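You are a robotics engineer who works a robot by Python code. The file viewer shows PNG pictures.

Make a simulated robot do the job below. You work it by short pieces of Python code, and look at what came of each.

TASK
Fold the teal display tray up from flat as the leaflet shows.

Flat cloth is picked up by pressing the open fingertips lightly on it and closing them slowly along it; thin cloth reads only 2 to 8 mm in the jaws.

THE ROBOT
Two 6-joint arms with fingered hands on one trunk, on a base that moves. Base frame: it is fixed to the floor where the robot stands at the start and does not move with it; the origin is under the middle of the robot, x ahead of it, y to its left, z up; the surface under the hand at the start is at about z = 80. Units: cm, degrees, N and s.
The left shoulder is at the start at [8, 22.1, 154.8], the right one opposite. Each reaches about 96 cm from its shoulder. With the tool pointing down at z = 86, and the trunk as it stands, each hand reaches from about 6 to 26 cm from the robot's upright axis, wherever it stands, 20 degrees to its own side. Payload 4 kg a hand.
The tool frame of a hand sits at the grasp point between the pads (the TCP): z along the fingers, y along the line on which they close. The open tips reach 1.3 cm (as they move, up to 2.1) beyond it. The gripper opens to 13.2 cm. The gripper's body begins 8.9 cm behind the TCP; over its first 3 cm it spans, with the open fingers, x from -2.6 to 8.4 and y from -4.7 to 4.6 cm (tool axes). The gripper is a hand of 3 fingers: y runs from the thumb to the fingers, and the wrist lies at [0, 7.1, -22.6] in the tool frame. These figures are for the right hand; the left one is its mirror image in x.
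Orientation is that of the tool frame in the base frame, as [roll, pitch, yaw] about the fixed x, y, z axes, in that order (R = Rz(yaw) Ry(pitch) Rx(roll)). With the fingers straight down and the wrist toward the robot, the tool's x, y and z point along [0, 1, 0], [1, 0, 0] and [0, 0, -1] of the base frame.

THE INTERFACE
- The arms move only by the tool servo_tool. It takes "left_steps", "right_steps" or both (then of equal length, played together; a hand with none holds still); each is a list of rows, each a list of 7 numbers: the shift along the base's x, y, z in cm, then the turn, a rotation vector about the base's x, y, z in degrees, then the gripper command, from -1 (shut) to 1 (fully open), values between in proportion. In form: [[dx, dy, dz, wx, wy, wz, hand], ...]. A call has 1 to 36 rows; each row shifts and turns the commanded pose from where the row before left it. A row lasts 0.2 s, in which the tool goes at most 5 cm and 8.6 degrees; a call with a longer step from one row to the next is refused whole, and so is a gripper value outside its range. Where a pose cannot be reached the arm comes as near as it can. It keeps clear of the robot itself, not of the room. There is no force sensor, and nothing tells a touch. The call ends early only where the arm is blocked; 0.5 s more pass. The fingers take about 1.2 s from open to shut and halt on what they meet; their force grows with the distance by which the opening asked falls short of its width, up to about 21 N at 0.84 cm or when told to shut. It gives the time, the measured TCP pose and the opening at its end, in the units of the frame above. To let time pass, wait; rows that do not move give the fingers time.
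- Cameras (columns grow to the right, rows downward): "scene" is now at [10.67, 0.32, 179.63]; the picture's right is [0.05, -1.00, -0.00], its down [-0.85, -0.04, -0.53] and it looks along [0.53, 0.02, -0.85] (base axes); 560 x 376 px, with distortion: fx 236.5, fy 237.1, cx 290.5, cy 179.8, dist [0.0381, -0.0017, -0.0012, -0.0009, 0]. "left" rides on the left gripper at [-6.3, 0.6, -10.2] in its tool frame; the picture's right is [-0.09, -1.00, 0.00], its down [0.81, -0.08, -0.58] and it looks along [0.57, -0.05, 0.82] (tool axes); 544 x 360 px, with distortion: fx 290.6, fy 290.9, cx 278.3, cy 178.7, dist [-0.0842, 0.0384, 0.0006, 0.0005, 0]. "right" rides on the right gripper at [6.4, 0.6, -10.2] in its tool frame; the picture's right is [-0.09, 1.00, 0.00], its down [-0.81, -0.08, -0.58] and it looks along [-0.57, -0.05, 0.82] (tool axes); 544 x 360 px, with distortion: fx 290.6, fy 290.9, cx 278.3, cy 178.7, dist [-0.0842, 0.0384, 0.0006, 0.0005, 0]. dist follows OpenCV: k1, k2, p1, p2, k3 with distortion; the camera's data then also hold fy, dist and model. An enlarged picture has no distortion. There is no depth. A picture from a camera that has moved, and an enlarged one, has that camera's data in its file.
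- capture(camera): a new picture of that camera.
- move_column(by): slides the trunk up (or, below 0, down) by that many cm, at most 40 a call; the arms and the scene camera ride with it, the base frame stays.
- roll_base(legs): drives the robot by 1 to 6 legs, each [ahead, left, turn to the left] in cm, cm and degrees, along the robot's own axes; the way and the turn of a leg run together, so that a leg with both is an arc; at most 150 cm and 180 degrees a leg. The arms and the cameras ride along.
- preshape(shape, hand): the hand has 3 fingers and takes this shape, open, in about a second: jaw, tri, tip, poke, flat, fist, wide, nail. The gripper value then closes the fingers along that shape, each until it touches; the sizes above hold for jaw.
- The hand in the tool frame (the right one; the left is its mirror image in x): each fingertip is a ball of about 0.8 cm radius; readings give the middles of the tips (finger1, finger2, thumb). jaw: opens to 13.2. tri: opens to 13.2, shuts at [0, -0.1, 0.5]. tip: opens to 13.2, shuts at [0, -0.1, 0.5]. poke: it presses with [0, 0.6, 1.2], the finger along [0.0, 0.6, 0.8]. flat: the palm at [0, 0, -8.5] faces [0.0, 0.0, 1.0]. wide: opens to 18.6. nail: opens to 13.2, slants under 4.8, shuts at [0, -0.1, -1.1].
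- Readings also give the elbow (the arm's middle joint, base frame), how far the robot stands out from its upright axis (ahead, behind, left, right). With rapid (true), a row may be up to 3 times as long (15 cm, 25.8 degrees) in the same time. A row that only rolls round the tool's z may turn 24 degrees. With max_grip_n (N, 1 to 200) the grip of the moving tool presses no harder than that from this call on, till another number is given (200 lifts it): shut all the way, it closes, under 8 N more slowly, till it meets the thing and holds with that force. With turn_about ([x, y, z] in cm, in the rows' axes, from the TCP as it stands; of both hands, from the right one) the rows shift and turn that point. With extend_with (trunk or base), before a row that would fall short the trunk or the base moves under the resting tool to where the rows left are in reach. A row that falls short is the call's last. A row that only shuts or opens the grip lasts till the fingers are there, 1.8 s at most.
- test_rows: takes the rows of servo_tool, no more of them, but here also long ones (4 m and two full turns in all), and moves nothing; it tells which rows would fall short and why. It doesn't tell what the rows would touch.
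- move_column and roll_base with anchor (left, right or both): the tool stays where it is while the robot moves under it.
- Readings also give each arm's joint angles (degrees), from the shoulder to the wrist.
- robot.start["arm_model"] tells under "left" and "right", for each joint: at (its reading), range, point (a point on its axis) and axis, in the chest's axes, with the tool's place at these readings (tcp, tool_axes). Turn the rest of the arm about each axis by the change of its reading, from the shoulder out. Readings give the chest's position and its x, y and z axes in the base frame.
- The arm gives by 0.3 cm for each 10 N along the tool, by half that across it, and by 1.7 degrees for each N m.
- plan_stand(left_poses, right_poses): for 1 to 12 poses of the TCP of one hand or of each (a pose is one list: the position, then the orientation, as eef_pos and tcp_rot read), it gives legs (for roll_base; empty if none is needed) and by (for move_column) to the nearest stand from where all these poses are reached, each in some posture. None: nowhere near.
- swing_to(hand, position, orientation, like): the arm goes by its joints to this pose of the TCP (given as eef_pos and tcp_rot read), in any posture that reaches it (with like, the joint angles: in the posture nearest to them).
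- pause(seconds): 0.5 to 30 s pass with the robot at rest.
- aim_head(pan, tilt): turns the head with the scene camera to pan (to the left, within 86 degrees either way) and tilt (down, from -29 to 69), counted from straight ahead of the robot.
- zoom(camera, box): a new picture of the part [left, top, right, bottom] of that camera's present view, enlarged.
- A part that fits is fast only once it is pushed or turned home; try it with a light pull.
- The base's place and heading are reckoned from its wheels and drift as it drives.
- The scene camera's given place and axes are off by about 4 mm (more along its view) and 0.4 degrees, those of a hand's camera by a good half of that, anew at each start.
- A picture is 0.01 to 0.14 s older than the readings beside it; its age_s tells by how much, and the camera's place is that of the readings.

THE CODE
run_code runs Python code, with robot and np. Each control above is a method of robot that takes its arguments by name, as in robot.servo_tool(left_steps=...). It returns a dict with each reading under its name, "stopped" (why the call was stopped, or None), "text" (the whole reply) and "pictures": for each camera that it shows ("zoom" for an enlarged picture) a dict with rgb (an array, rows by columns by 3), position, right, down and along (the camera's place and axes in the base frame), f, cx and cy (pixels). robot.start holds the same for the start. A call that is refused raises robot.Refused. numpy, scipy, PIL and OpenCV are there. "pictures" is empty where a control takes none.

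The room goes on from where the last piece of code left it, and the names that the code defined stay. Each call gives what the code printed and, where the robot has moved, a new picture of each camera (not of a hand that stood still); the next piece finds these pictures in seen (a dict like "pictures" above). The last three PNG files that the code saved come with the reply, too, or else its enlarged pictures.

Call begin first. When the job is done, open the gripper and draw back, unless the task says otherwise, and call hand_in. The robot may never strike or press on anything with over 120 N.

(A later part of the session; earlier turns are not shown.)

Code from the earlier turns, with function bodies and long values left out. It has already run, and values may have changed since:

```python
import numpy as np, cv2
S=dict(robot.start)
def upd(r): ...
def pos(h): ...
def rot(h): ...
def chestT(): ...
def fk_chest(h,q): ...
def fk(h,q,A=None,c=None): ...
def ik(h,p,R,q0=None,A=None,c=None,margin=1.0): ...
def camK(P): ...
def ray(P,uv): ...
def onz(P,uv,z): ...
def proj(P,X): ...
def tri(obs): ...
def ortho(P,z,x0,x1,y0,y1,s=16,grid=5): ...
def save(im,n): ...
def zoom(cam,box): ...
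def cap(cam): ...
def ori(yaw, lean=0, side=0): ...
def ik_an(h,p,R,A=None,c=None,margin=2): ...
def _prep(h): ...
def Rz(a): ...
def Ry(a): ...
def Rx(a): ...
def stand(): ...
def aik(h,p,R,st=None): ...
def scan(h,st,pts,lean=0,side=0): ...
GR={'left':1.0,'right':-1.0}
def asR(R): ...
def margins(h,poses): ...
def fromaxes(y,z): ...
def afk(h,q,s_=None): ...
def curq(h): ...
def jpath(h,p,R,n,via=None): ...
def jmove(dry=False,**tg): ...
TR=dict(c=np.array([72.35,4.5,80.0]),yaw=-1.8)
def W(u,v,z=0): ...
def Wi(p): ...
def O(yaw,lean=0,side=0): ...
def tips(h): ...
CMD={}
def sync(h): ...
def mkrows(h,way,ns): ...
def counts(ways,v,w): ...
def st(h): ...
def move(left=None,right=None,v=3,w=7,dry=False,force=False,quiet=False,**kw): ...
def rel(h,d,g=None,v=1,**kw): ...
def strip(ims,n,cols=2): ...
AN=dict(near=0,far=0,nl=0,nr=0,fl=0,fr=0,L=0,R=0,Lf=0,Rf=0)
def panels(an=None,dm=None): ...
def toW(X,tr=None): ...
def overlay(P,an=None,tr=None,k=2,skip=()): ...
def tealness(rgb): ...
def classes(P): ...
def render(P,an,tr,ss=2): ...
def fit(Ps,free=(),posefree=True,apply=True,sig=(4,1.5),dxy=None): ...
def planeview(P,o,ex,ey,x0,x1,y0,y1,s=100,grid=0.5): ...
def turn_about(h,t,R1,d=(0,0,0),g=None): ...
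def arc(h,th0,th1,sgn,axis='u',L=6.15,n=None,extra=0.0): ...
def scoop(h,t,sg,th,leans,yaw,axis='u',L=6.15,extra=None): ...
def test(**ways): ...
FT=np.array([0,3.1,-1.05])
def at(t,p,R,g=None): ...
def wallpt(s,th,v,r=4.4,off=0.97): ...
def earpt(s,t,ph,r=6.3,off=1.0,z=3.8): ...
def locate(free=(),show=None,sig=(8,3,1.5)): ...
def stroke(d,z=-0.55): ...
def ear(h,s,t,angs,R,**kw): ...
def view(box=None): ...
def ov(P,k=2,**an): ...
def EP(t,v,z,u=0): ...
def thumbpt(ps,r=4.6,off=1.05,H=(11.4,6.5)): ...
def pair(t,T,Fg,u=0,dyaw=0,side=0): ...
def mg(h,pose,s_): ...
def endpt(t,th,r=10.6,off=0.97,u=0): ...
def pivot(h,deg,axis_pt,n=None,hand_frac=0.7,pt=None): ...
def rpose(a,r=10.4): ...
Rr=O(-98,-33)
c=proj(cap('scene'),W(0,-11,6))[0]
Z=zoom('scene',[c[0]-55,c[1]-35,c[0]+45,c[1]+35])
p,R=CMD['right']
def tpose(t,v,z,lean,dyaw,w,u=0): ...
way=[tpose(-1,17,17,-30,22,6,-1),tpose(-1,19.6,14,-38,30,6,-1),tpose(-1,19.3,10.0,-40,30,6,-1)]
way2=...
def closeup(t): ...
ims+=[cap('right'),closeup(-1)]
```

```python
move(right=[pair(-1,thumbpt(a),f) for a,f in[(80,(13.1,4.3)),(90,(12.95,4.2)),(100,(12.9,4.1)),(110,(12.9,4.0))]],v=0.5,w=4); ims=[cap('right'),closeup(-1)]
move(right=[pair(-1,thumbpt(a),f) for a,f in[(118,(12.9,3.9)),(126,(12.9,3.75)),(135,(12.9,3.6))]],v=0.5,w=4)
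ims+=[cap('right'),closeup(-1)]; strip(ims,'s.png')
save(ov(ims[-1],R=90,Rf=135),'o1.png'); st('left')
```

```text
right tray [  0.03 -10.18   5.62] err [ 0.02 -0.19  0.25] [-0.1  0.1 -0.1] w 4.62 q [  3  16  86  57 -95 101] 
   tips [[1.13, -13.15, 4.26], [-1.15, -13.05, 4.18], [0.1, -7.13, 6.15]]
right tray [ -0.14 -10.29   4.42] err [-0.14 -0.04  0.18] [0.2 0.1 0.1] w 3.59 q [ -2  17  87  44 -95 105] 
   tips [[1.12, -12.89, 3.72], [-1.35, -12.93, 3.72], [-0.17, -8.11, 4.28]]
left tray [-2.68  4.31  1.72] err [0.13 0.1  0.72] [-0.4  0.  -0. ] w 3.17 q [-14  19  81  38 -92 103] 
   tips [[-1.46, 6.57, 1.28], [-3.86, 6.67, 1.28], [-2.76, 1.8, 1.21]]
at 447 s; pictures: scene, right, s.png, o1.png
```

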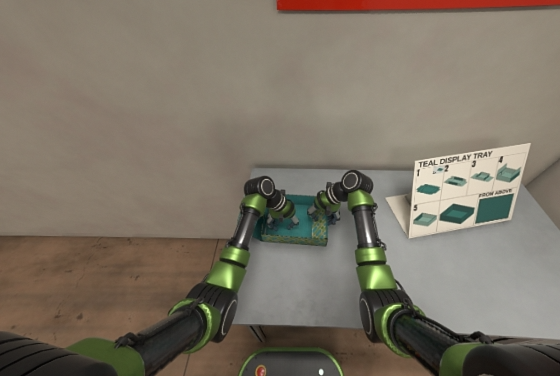

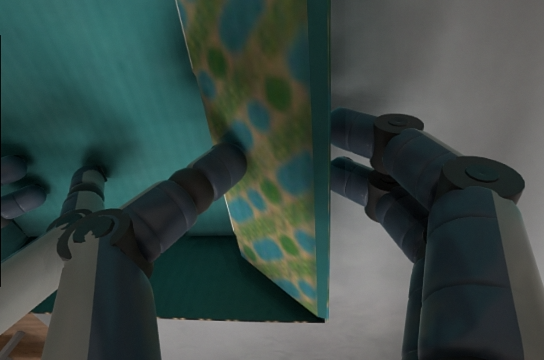

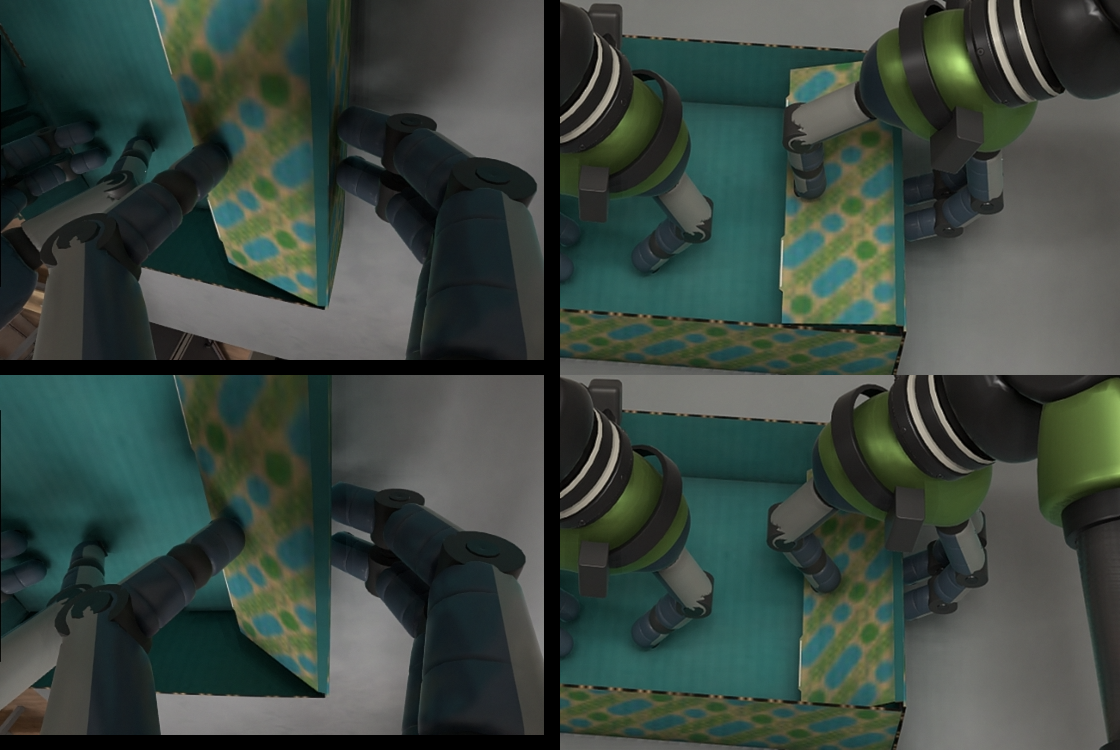

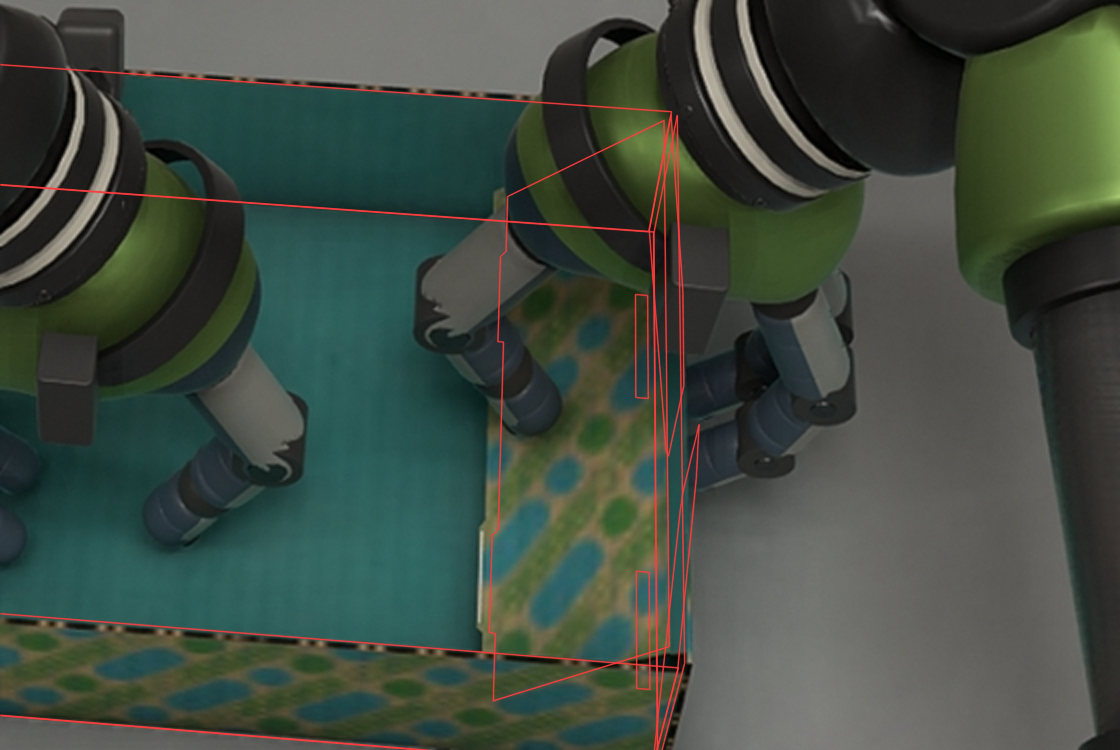

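```python
move(right=[pair(-1,thumbpt(a),f) for a,f in[(143,(12.9,3.35)),(150,(12.9,3.1))]],v=0.4,w=3); ims=[cap('right'),closeup(-1)]
move(right=[pair(-1,thumbpt(a),f) for a,f in[(156,(12.9,2.9)),(163,(12.9,2.7))]],v=0.4,w=3)
ims+=[cap('right'),closeup(-1)]; strip(ims,'s.png'); print(S['right_fingertips'])
save(ov(ims[-1],R=90,Rf=163),'o1.png'); st('left')
```

```text
right tray [ -0.11 -10.71   3.53] err [-0.12 -0.11  0.01] [-0.2  0.   0.1] w 2.87 q [ -4  17  86  39 -95 105] 
   tips [[1.13, -12.97, 3.2], [-1.34, -12.92, 3.12], [-0.2, -9.31, 3.44]]
right tray [ -0.19 -11.02   3.13] err [-0.19 -0.01  0.12] [-0.1  0.1  0. ] w 2.33 q [ -5  18  86  35 -95 106] 
   tips [[0.98, -12.83, 2.87], [-1.42, -12.8, 2.87], [-0.2, -9.87, 2.97]]
[[1.17, 1.79, 0.4], [-1.23, 1.76, 0.4], [-0.01, -1.16, 0.07]]
left tray [-2.68  4.32  1.71] err [0.13 0.11 0.71] [-0.2 -0.1 -0. ] w 3.21 q [-14  19  81  38 -92 103] 
   tips [[-1.46, 6.58, 1.28], [-3.86, 6.69, 1.27], [-2.76, 1.81, 1.19]]
at 449 s; pictures: scene, right, s.png, o1.png
```

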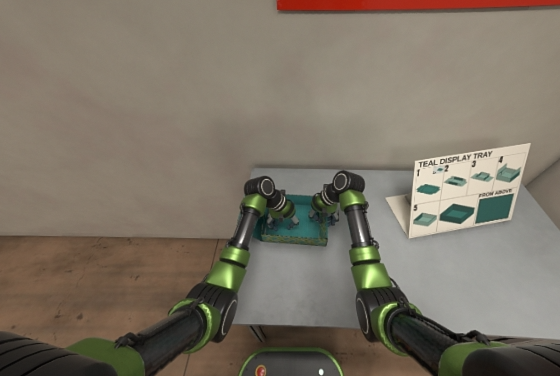

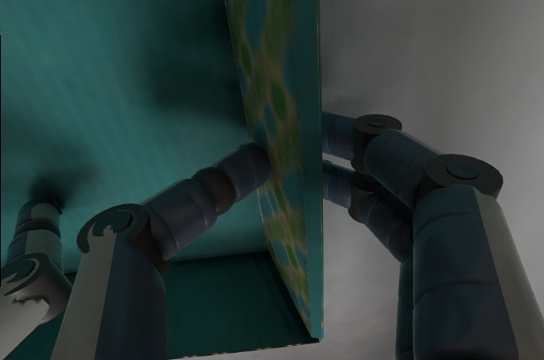

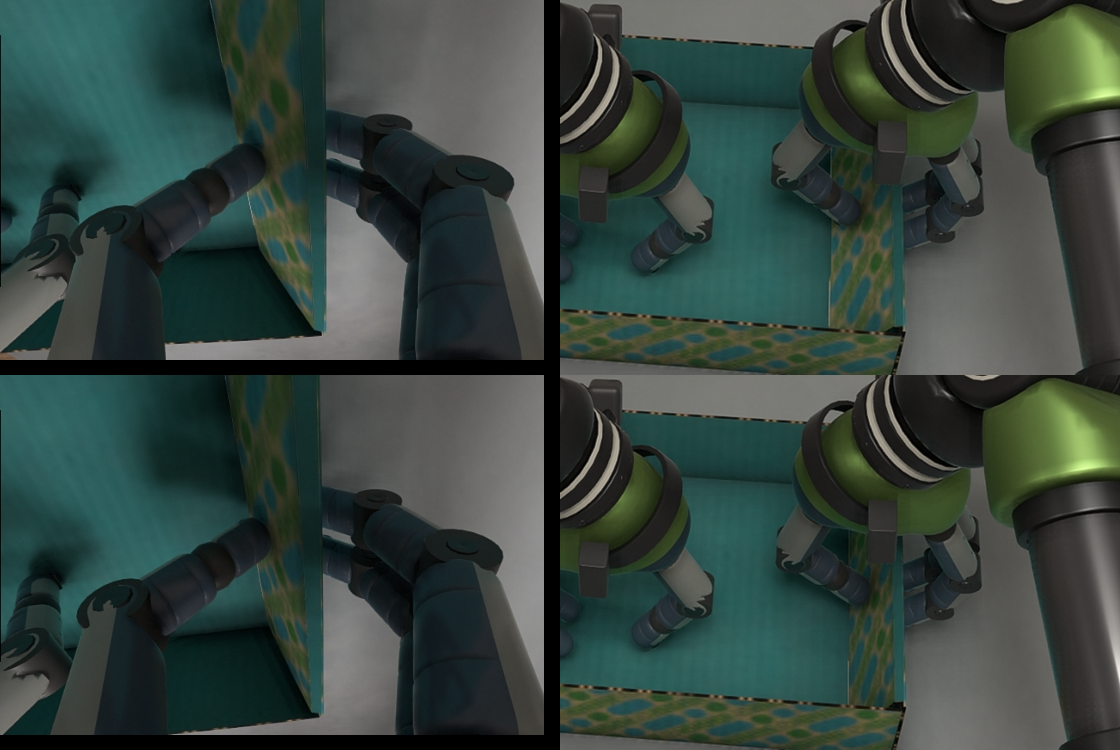

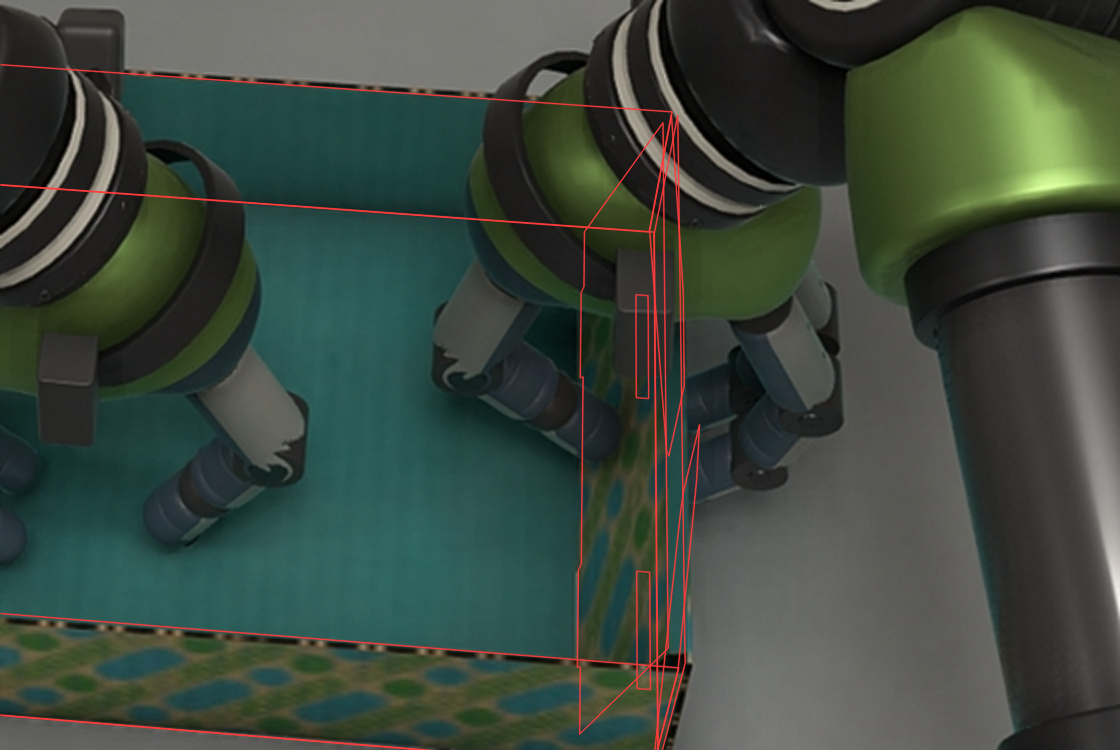

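```python
move(right=[pair(-1,thumbpt(a),f) for a,f in[(168,(12.9,2.5)),(173,(12.88,2.35))]],v=0.3,w=3); ims=[cap('right'),closeup(-1)]; print(S['right_fingertips'])
move(right=[(EP(-1,11.55,2.6),O(-90,2),-0.87),(EP(-1,11.6,2.55),O(-90,1),-0.93)],v=0.3,w=3); print(S['right_fingertips'])
ims+=[cap('right'),closeup(-1)]; strip(ims,'s.png')
save(ov(ims[-1],R=90,Rf=180),'o1.png')
```

```text
right tray [ -0.05 -11.13   3.17] err [-0.03  0.22  0.51] [-0.1 -0.4  0.1] w 2.15 q [ -6  17  86  34 -95 106] 
   tips [[1.13, -12.86, 2.92], [-1.22, -12.87, 2.8], [-0.06, -9.98, 2.99]]
[[1.17, 1.71, 0.42], [-1.18, 1.7, 0.52], [-0.01, -1.16, 0.07]]
right tray [ -0.02 -11.38   3.18] err [0.   0.22 0.63] [-0.4 -0.3  0.1] w 2.15 q [ -3  17  86  38 -95 104] 
   tips [[1.26, -13.0, 2.88], [-1.24, -12.98, 2.9], [0.01, -10.19, 3.08]]
[[1.27, 1.61, 0.35], [-1.23, 1.59, 0.31], [0.03, -1.2, 0.07]]
at 451 s; pictures: scene, right, s.png, o1.png
```

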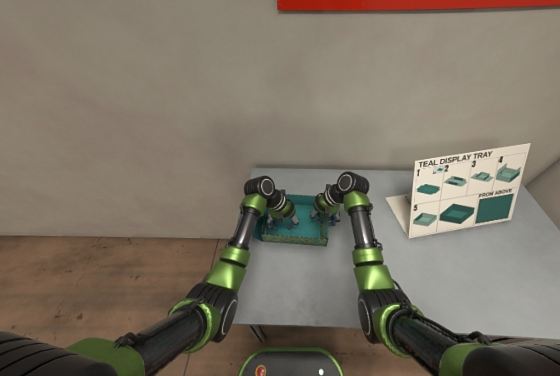

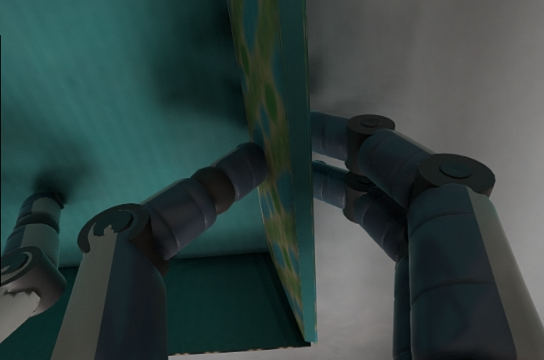

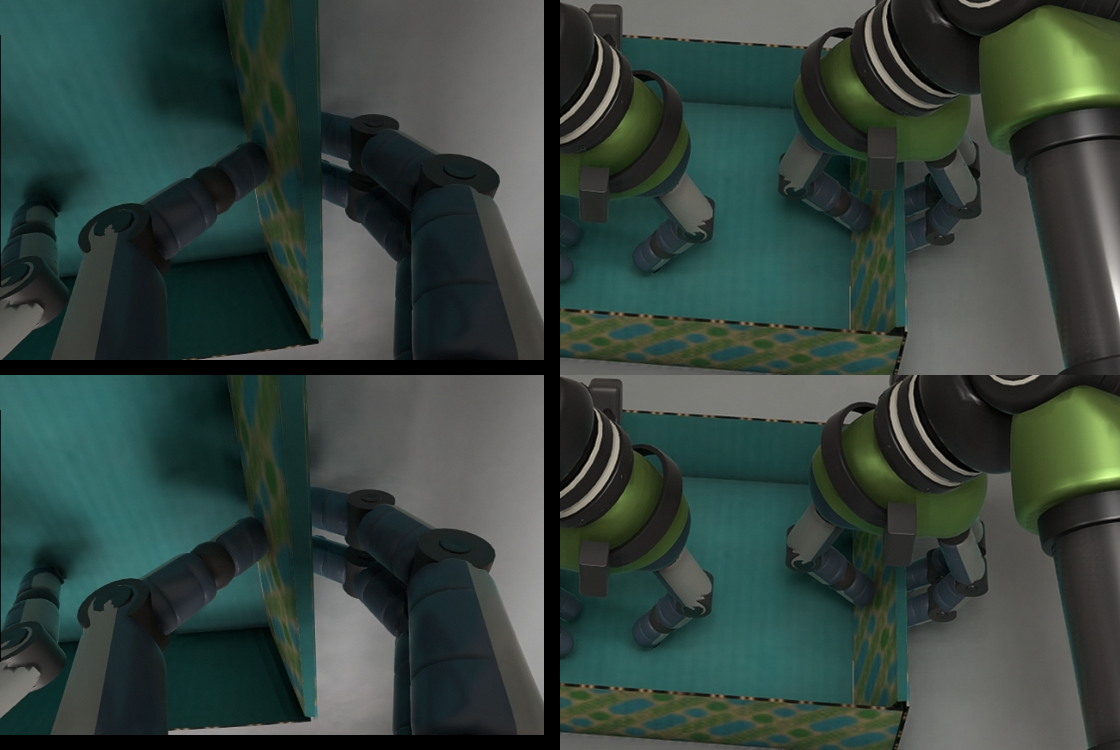

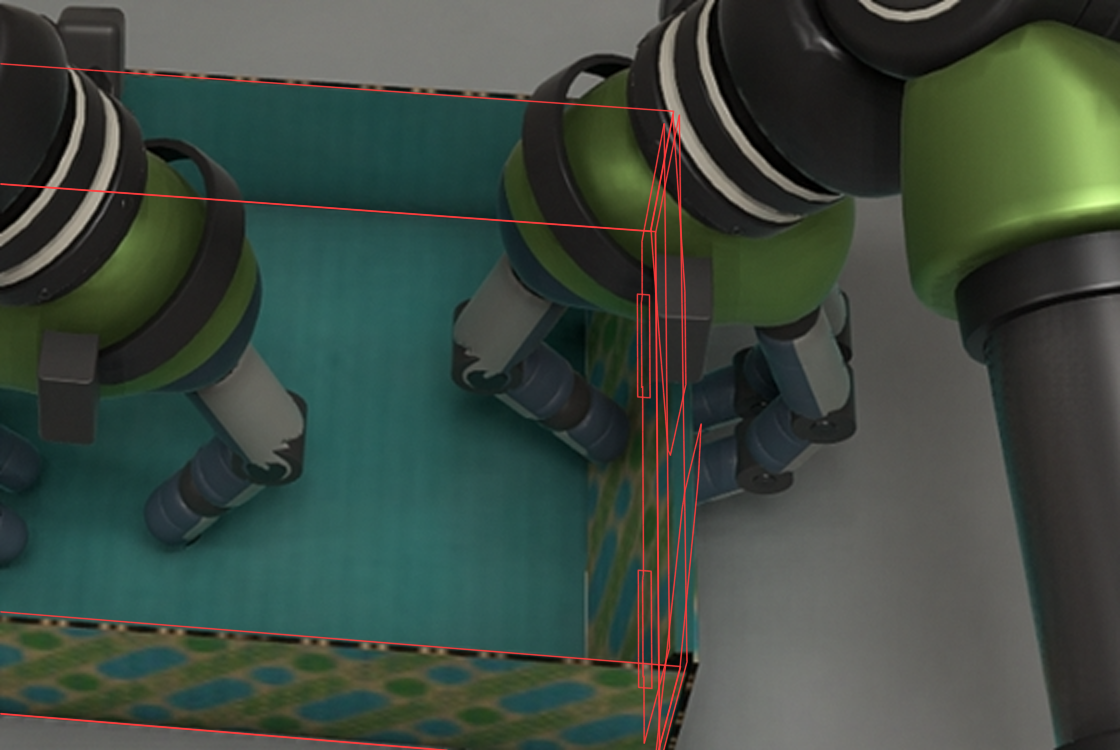

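```python
rel('right',[0,0.1,0.6],v=0.2); print(S['right_fingertips'])
ims=[cap('right'),closeup(-1)]
ims.append(zoom('right',[215,170,335,290])); ims.append(zoom('right',[200,0,320,120]))
strip(ims,'s.png')
```

```text
right tray [ -0.04 -11.46   3.22] err [-0.04  0.05  0.07] [-0.4 -0.3  0.1] w 2.05 q [ -3  17  86  38 -95 104] 
   tips [[1.13, -12.96, 2.93], [-1.18, -12.95, 2.9], [-0.01, -10.26, 3.12]]
[[1.17, 1.5, 0.33], [-1.14, 1.48, 0.35], [0.03, -1.2, 0.07]]
at 452 s; pictures: scene, s.png
```

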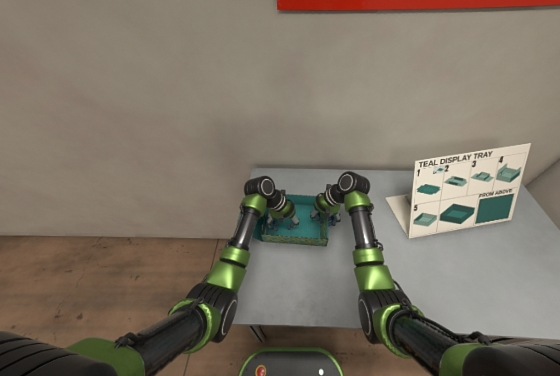

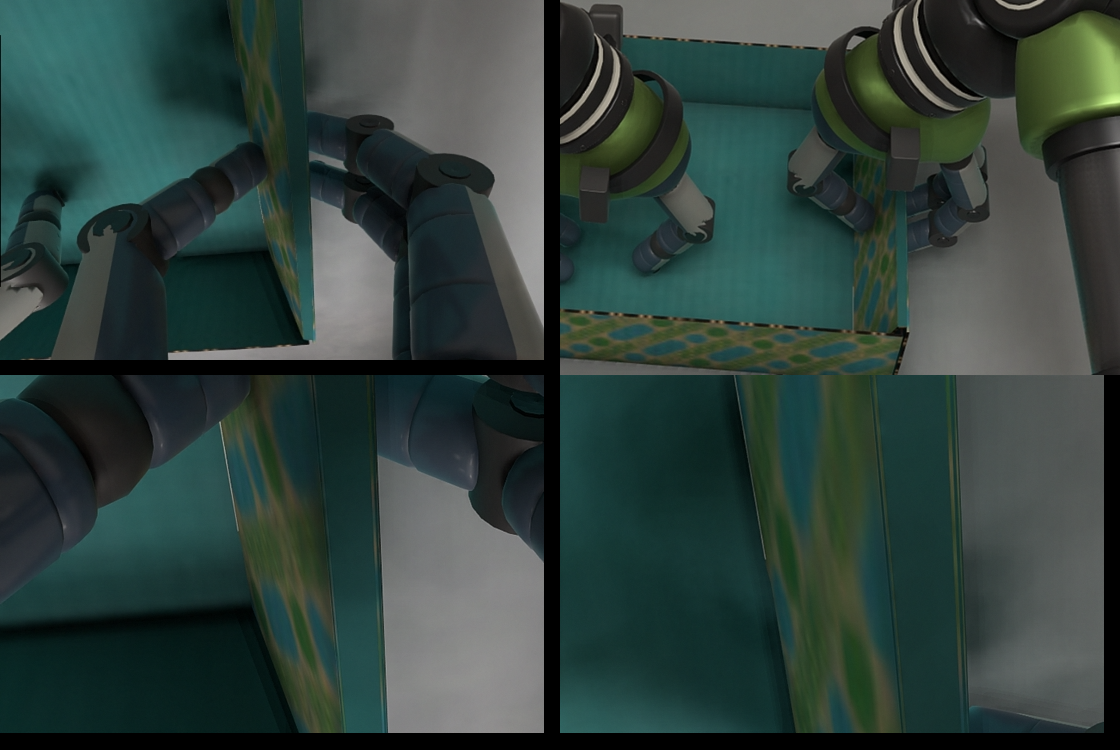

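```python
move(right=[(EP(-1,11.05,3.15),O(-90,3),-0.66)]*3,v=0.3,w=3); print(S['right_fingertips'])
move(right=[(EP(-1,11.0,2.3),O(-90,7),-0.66)],v=0.2,w=2); print(S['right_fingertips'])
ims=[cap('right'),closeup(-1)]
move(right=[(EP(-1,11.2,2.3),O(-90,7),-0.8),(EP(-1,11.35,2.3),O(-90,7),-1),(EP(-1,11.4,2.35),O(-90,6),-1)],v=0.2,w=2); print(S['right_fingertips'])
ims+=[cap('right'),closeup(-1)]
strip(ims,'s.png')
```

```text
right tray [ -0.33 -11.05   3.24] err [-0.33  0.03  0.09] [-0.2 -0.4  0.1] w 2.29 q [ -5  17  87  36 -95 105] 
   tips [[0.82, -12.93, 2.99], [-1.54, -12.99, 2.93], [-0.32, -9.76, 2.89]]
[[1.14, 1.87, 0.36], [-1.22, 1.92, 0.41], [0.01, -1.31, 0.28]]
right tray [ -0.05 -10.97   2.38] err [-0.05  0.04  0.08] [ 0.1  0.1 -0.1] w 2.26 q [ -6  18  85  32 -94 106] 
   tips [[1.12, -13.03, 2.05], [-1.27, -13.09, 2.12], [-0.04, -9.4, 1.9]]
[[1.18, 2.01, 0.57], [-1.21, 2.08, 0.52], [0.01, -1.61, 0.29]]
right tray [ -0.12 -11.36   2.31] err [-0.12  0.05 -0.04] [-0.  -0.1  0.1] w 1.75 q [ -6  17  85  33 -94 105] 
   tips [[1.09, -12.93, 2.04], [-1.28, -12.88, 2.13], [-0.11, -10.37, 2.13]]
[[1.21, 1.53, 0.43], [-1.16, 1.49, 0.34], [0.01, -1.01, 0.07]]
at 457 s; pictures: scene, right, s.png
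```

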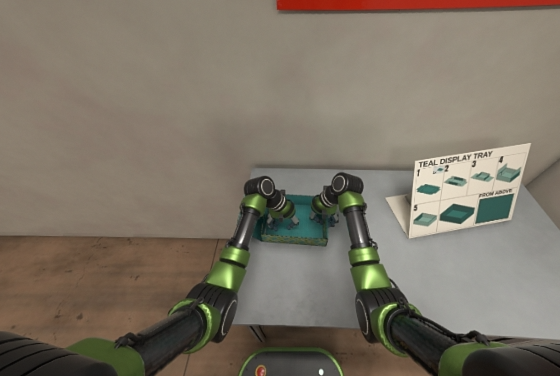

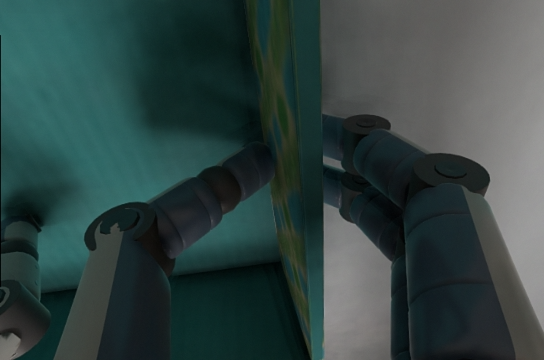

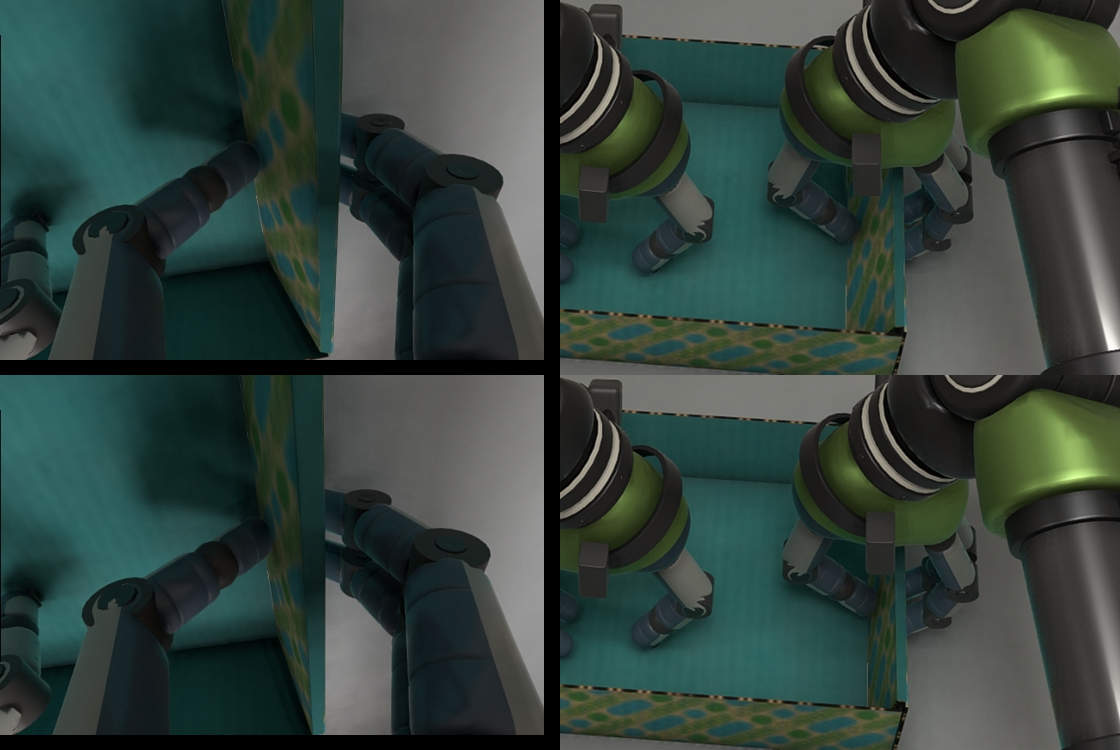

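```python
CP=np.array([0,0.2,0.25]); c0=CMD['right'][0]+CMD['right'][1].apply(CP); dv=Rz(np.radians(TR['yaw']))@np.array([0,-1.,0])
ims=[]
for l,d in[(0,0.1),(-6,0.15)]:
    move(right=[at(CP,c0+dv*d,O(-90,l),-1)],v=0.2,w=2); print(S['right_fingertips']); ims+=[cap('right'),closeup(-1)]
strip(ims,'s.png'); save(ov(ims[-1],R=90,Rf=180),'o1.png')
```

```text
right tray [ -0.16 -11.54   2.37] err [-0.16  0.   -0.  ] [-0.2  0.2  0. ] w 1.13 q [ -3  17  85  40 -94 103] 
   tips [[1.05, -12.64, 2.04], [-1.4, -12.71, 2.04], [-0.15, -10.85, 2.31]]
[[1.21, 1.1, 0.33], [-1.24, 1.17, 0.34], [0.01, -0.69, 0.06]]
right tray [ -0.11 -11.57   2.41] err [-0.11  0.04  0.02] [-0.4 -0.3 -0.2] w 1.11 q [  0  16  84  46 -94 101] 
   tips [[1.1, -12.64, 1.98], [-1.35, -12.7, 1.95], [-0.1, -10.88, 2.42]]
[[1.21, 1.1, 0.33], [-1.24, 1.17, 0.34], [0.01, -0.69, 0.06]]
at 459 s; pictures: scene, right, s.png, o1.png
```

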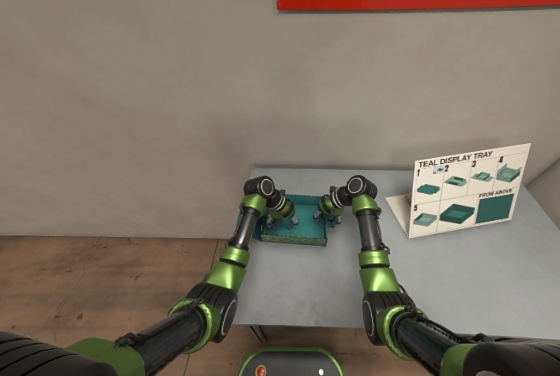

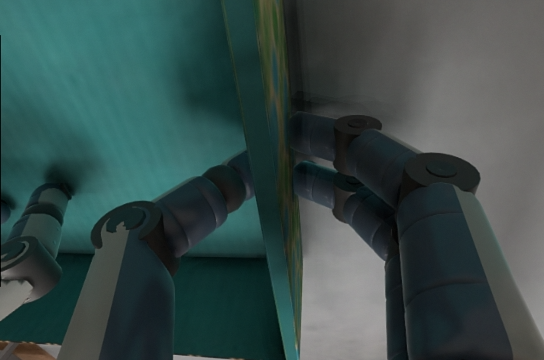

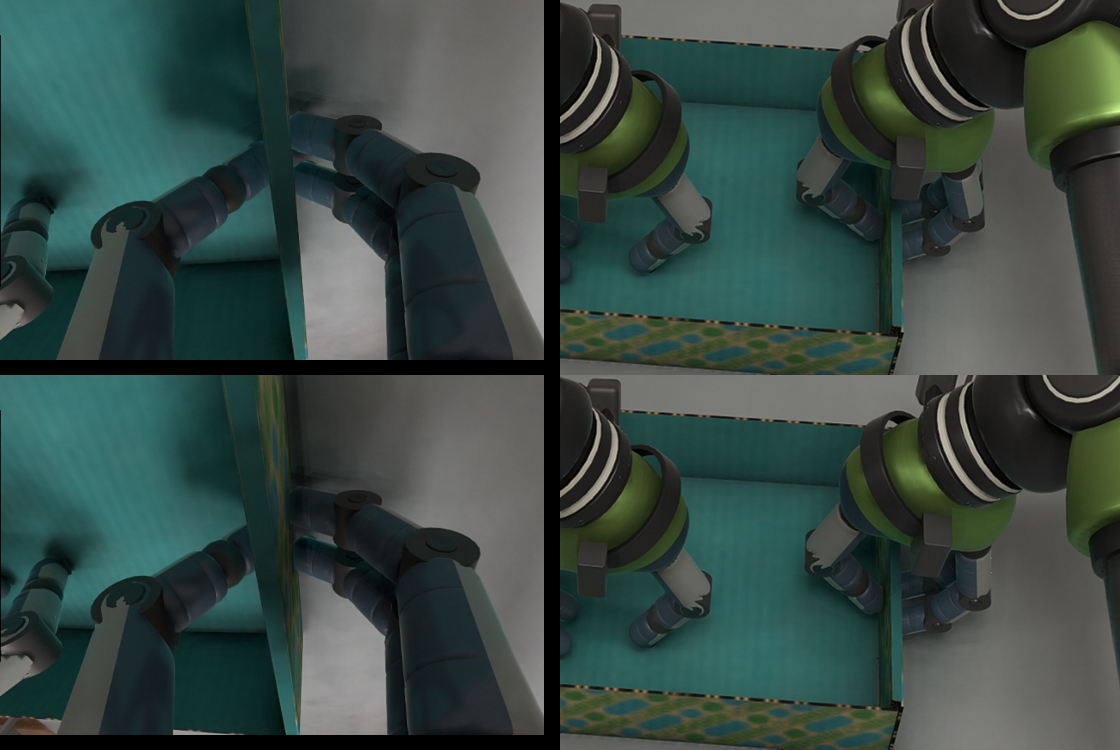

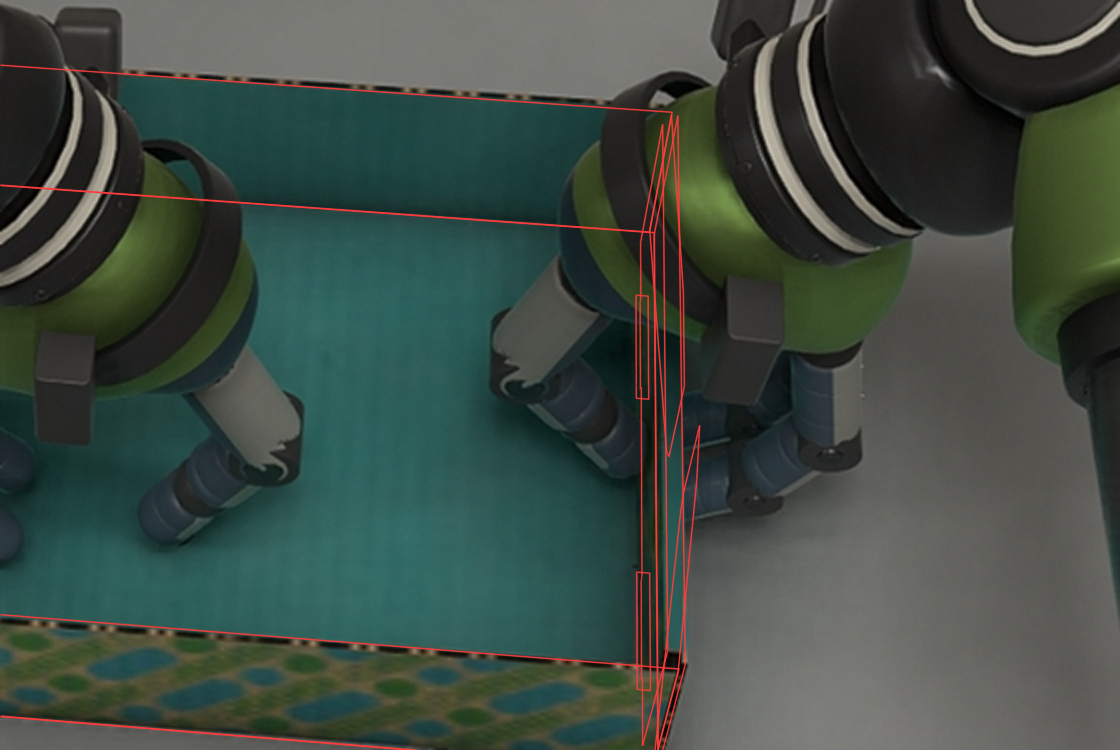

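```python
move(right=[at(CP,c0+dv*0.15,O(-90,0),-1)],v=0.2,w=2,quiet=True)
move(right=[(None,None,g) for g in(-0.85,-0.75,-0.65,-0.55,-0.45,-0.4,-0.4)])
ims=[cap('right'),closeup(-1)]
move(right=[(EP(-1,11.6,10),None,None),(EP(-1,9,13,-1),O(-90,12),0.2)],v=1.5)
ims+=[cap('right'),closeup(-1)]; strip(ims,'s.png')
```

```text
right tray [ -0.14 -11.58   2.23] err [-0.14  0.   -0.14] [-0.  -0.1  0. ] w 3.88 q [ -3  16  85  40 -94 103] 
   tips [[1.04, -14.41, 1.78], [-1.27, -14.23, 1.67], [-0.15, -8.67, 1.8]]
right tray [-1.16 -9.09 13.11] err [-0.17 -0.08  0.11] [-0.1 -0.4 -0.1] w 7.89 q [ -11   22   98   28 -108  118] 
   tips [[0.07, -13.82, 13.65], [-2.35, -13.84, 13.54], [-1.08, -4.37, 11.76]]
at 466 s; pictures: scene, right, s.png
```

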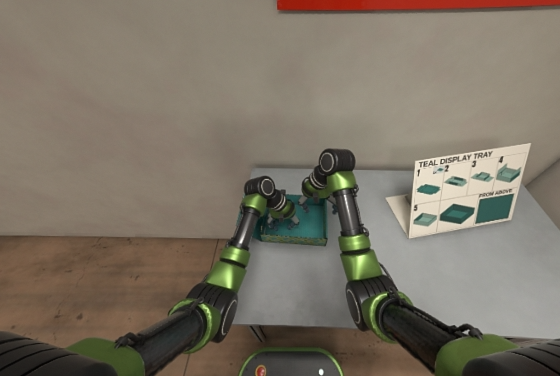

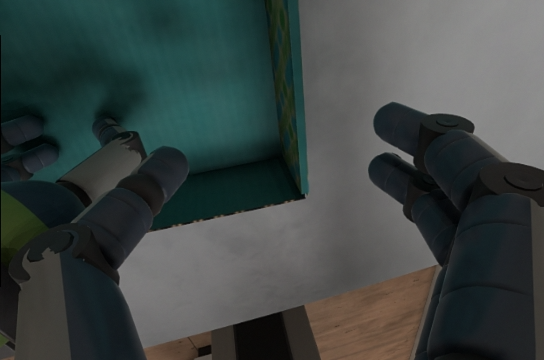

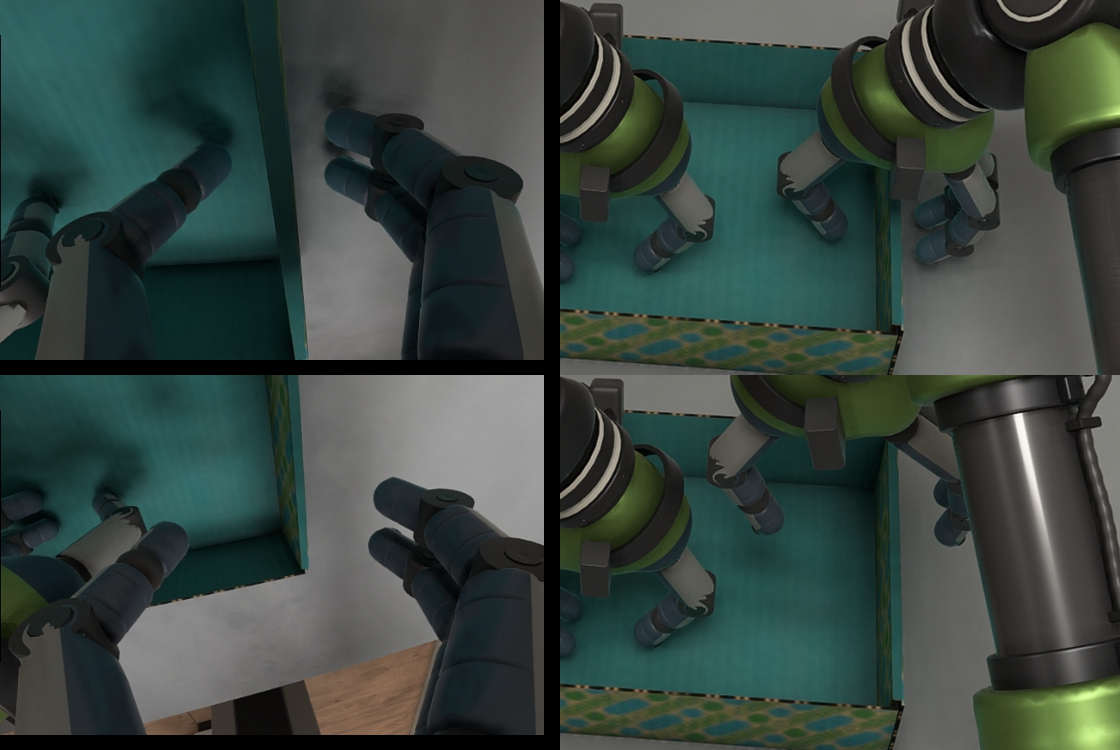

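```python
AN.update(R=90,Rf=180,nr=90,fr=90)
move(right=[(EP(-1,13,13,-2),O(-90,1.5),-0.52)],left=[(W(-2.8,4.2,9),None,None)],v=1.5,quiet=True)
move(left=[(W(-2,6,16),O(95,-5),None),tpose(1,19,17,-30,18,6,-0.5)],v=2.5,quiet=True)
locate(['L','Lf'],show='o1.png')
wayL=[tpose(1,21.8,13.5,-40,20,6,-0.5),tpose(1,21.3,8.9,-45,20,6,-0.5)]
wayL2=[tpose(1,*a) for a in[(18.8,9.6,-42,18,6,-0.5),(16.5,10.3,-38,16,6,-0.5),(14.5,10.6,-36,14,6,-0.3),(12.5,10.9,-35,12,6,-0.2),(10.8,11.1,-35,10,6,0)]]
wayL3=[pair(1,thumbpt(35),(15.8,5.6),dyaw=7),pair(1,thumbpt(50),(14.8,5.0),dyaw=4),pair(1,thumbpt(70),(13.4,4.4))]
move(left=wayL+wayL2+wayL3,dry=True)
move(right=[(W(-2.8,-3.9,10),O(-90,1.5),-0.52),(W(-2.8,-3.9,2.4),None,None)],v=1.5)
move(right=[(W(-2.8,-3.9,1.0),None,None)],v=0.4)
```

```text
fit [71.29 12.9 ] -4.1 {'L': 47.3, 'Lf': 7.5}
left rows 12 margin 13.9 jump 6.9 [   7.   25.   64.   78. -101.   87.]
right tray [-3.01 -3.84  2.47] err [-0.21  0.08  0.07] [-0.3 -0.2 -0.2] w 2.99 q [-13  15  87  36 -89 112] 
   tips [[-1.81, -6.31, 1.95], [-4.14, -6.25, 1.99], [-3.02, -1.32, 1.96]]
right tray [-2.9  -3.76  1.75] err [-0.09  0.15  0.75] [ 0.3 -0.3 -0.4] w 3.13 q [-13  15  86  37 -88 110] 
   tips [[-1.69, -6.04, 1.21], [-4.03, -6.16, 1.24], [-2.96, -1.38, 1.42]]
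at 476 s; pictures: scene, right, left, o1.png
```

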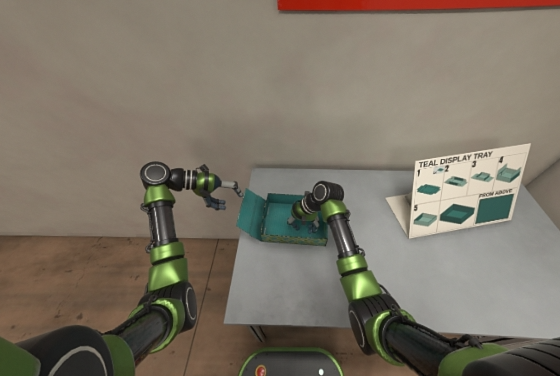

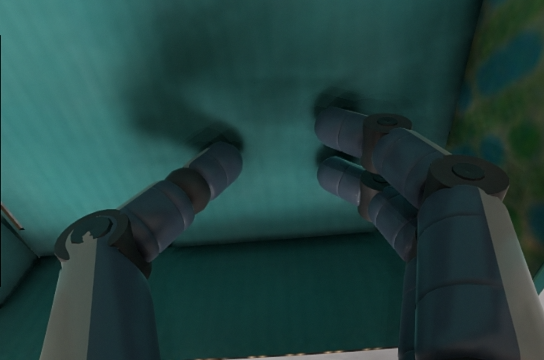

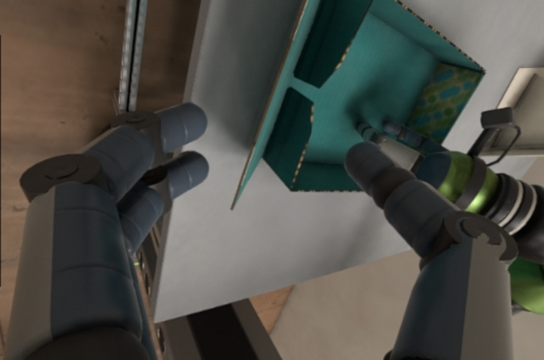

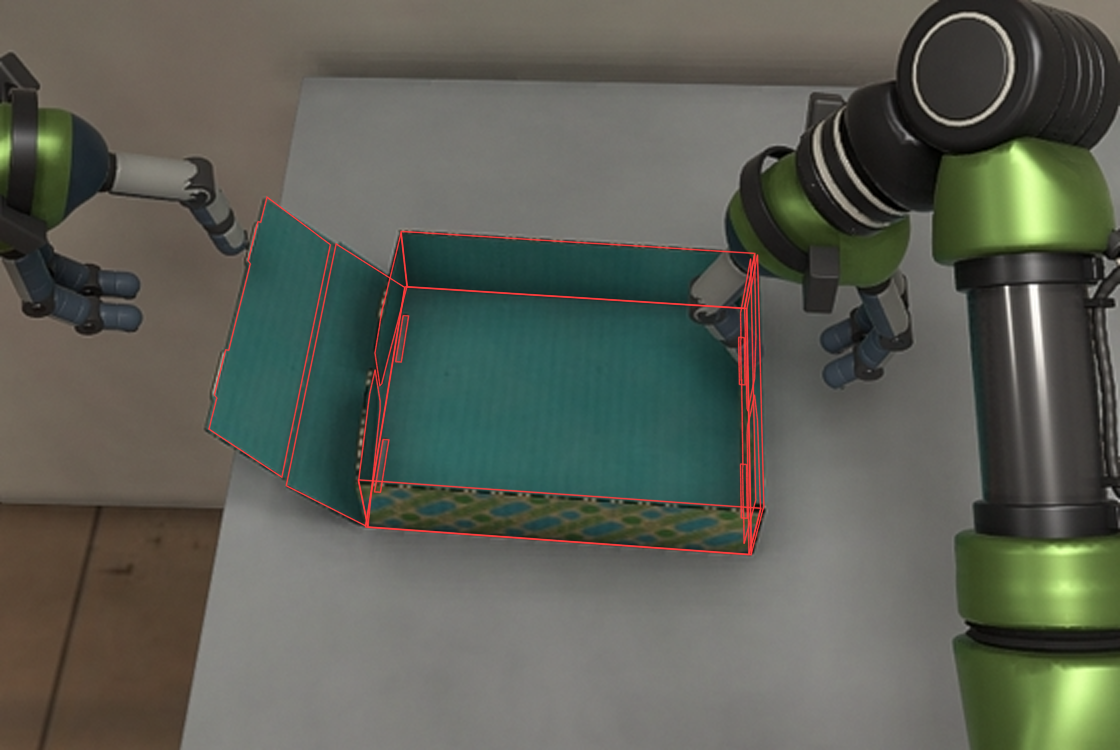

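```python
rel('right',[0,0,0.2],v=0.2,quiet=True)
wayL=[tpose(1,22.2,13.5,-40,20,6,-0.5),tpose(1,21.7,8.7,-45,20,6,-0.5)]
move(left=wayL,v=1.5); ims=[cap('left')]
move(left=wayL2,v=1); ims+=[closeup(1)]
move(left=wayL3,v=0.7); ims+=[cap('left'),closeup(1)]; strip(ims,'s.png')
save(ov(ims[-1],L=90,Lf=70),'o1.png'); save(ov(ims[-2],L=90,Lf=70),'o2.png')
```

```text
left tray [-1.48 24.7   6.23] err [ 0.08  0.1  -0.03] [0.2 0.2 0.1] w 5.98 q [  26   19   69   84 -100   87] 
   tips [[-1.18, 27.32, 3.25], [-3.36, 26.49, 3.13], [-0.38, 21.88, 8.62]]
left tray [-0.75 14.24  9.2 ] err [-0.15  0.05 -0.03] [0.2 0.  0.2] w 5.95 q [ 11  18  81  76 -97  97] 
   tips [[-0.08, 17.25, 6.68], [-2.37, 16.83, 6.55], [-0.09, 10.92, 11.03]]
left tray [ 0.   10.75  7.16] err [0.   0.01 0.11] [-0.2  0.1  0.4] w 5.98 q [   8   24   66   78 -101   88] 
   tips [[1.17, 13.37, 4.5], [-1.2, 13.31, 4.5], [0.07, 7.34, 9.31]]
at 484 s; pictures: scene, left, s.png, o1.png, o2.png
```

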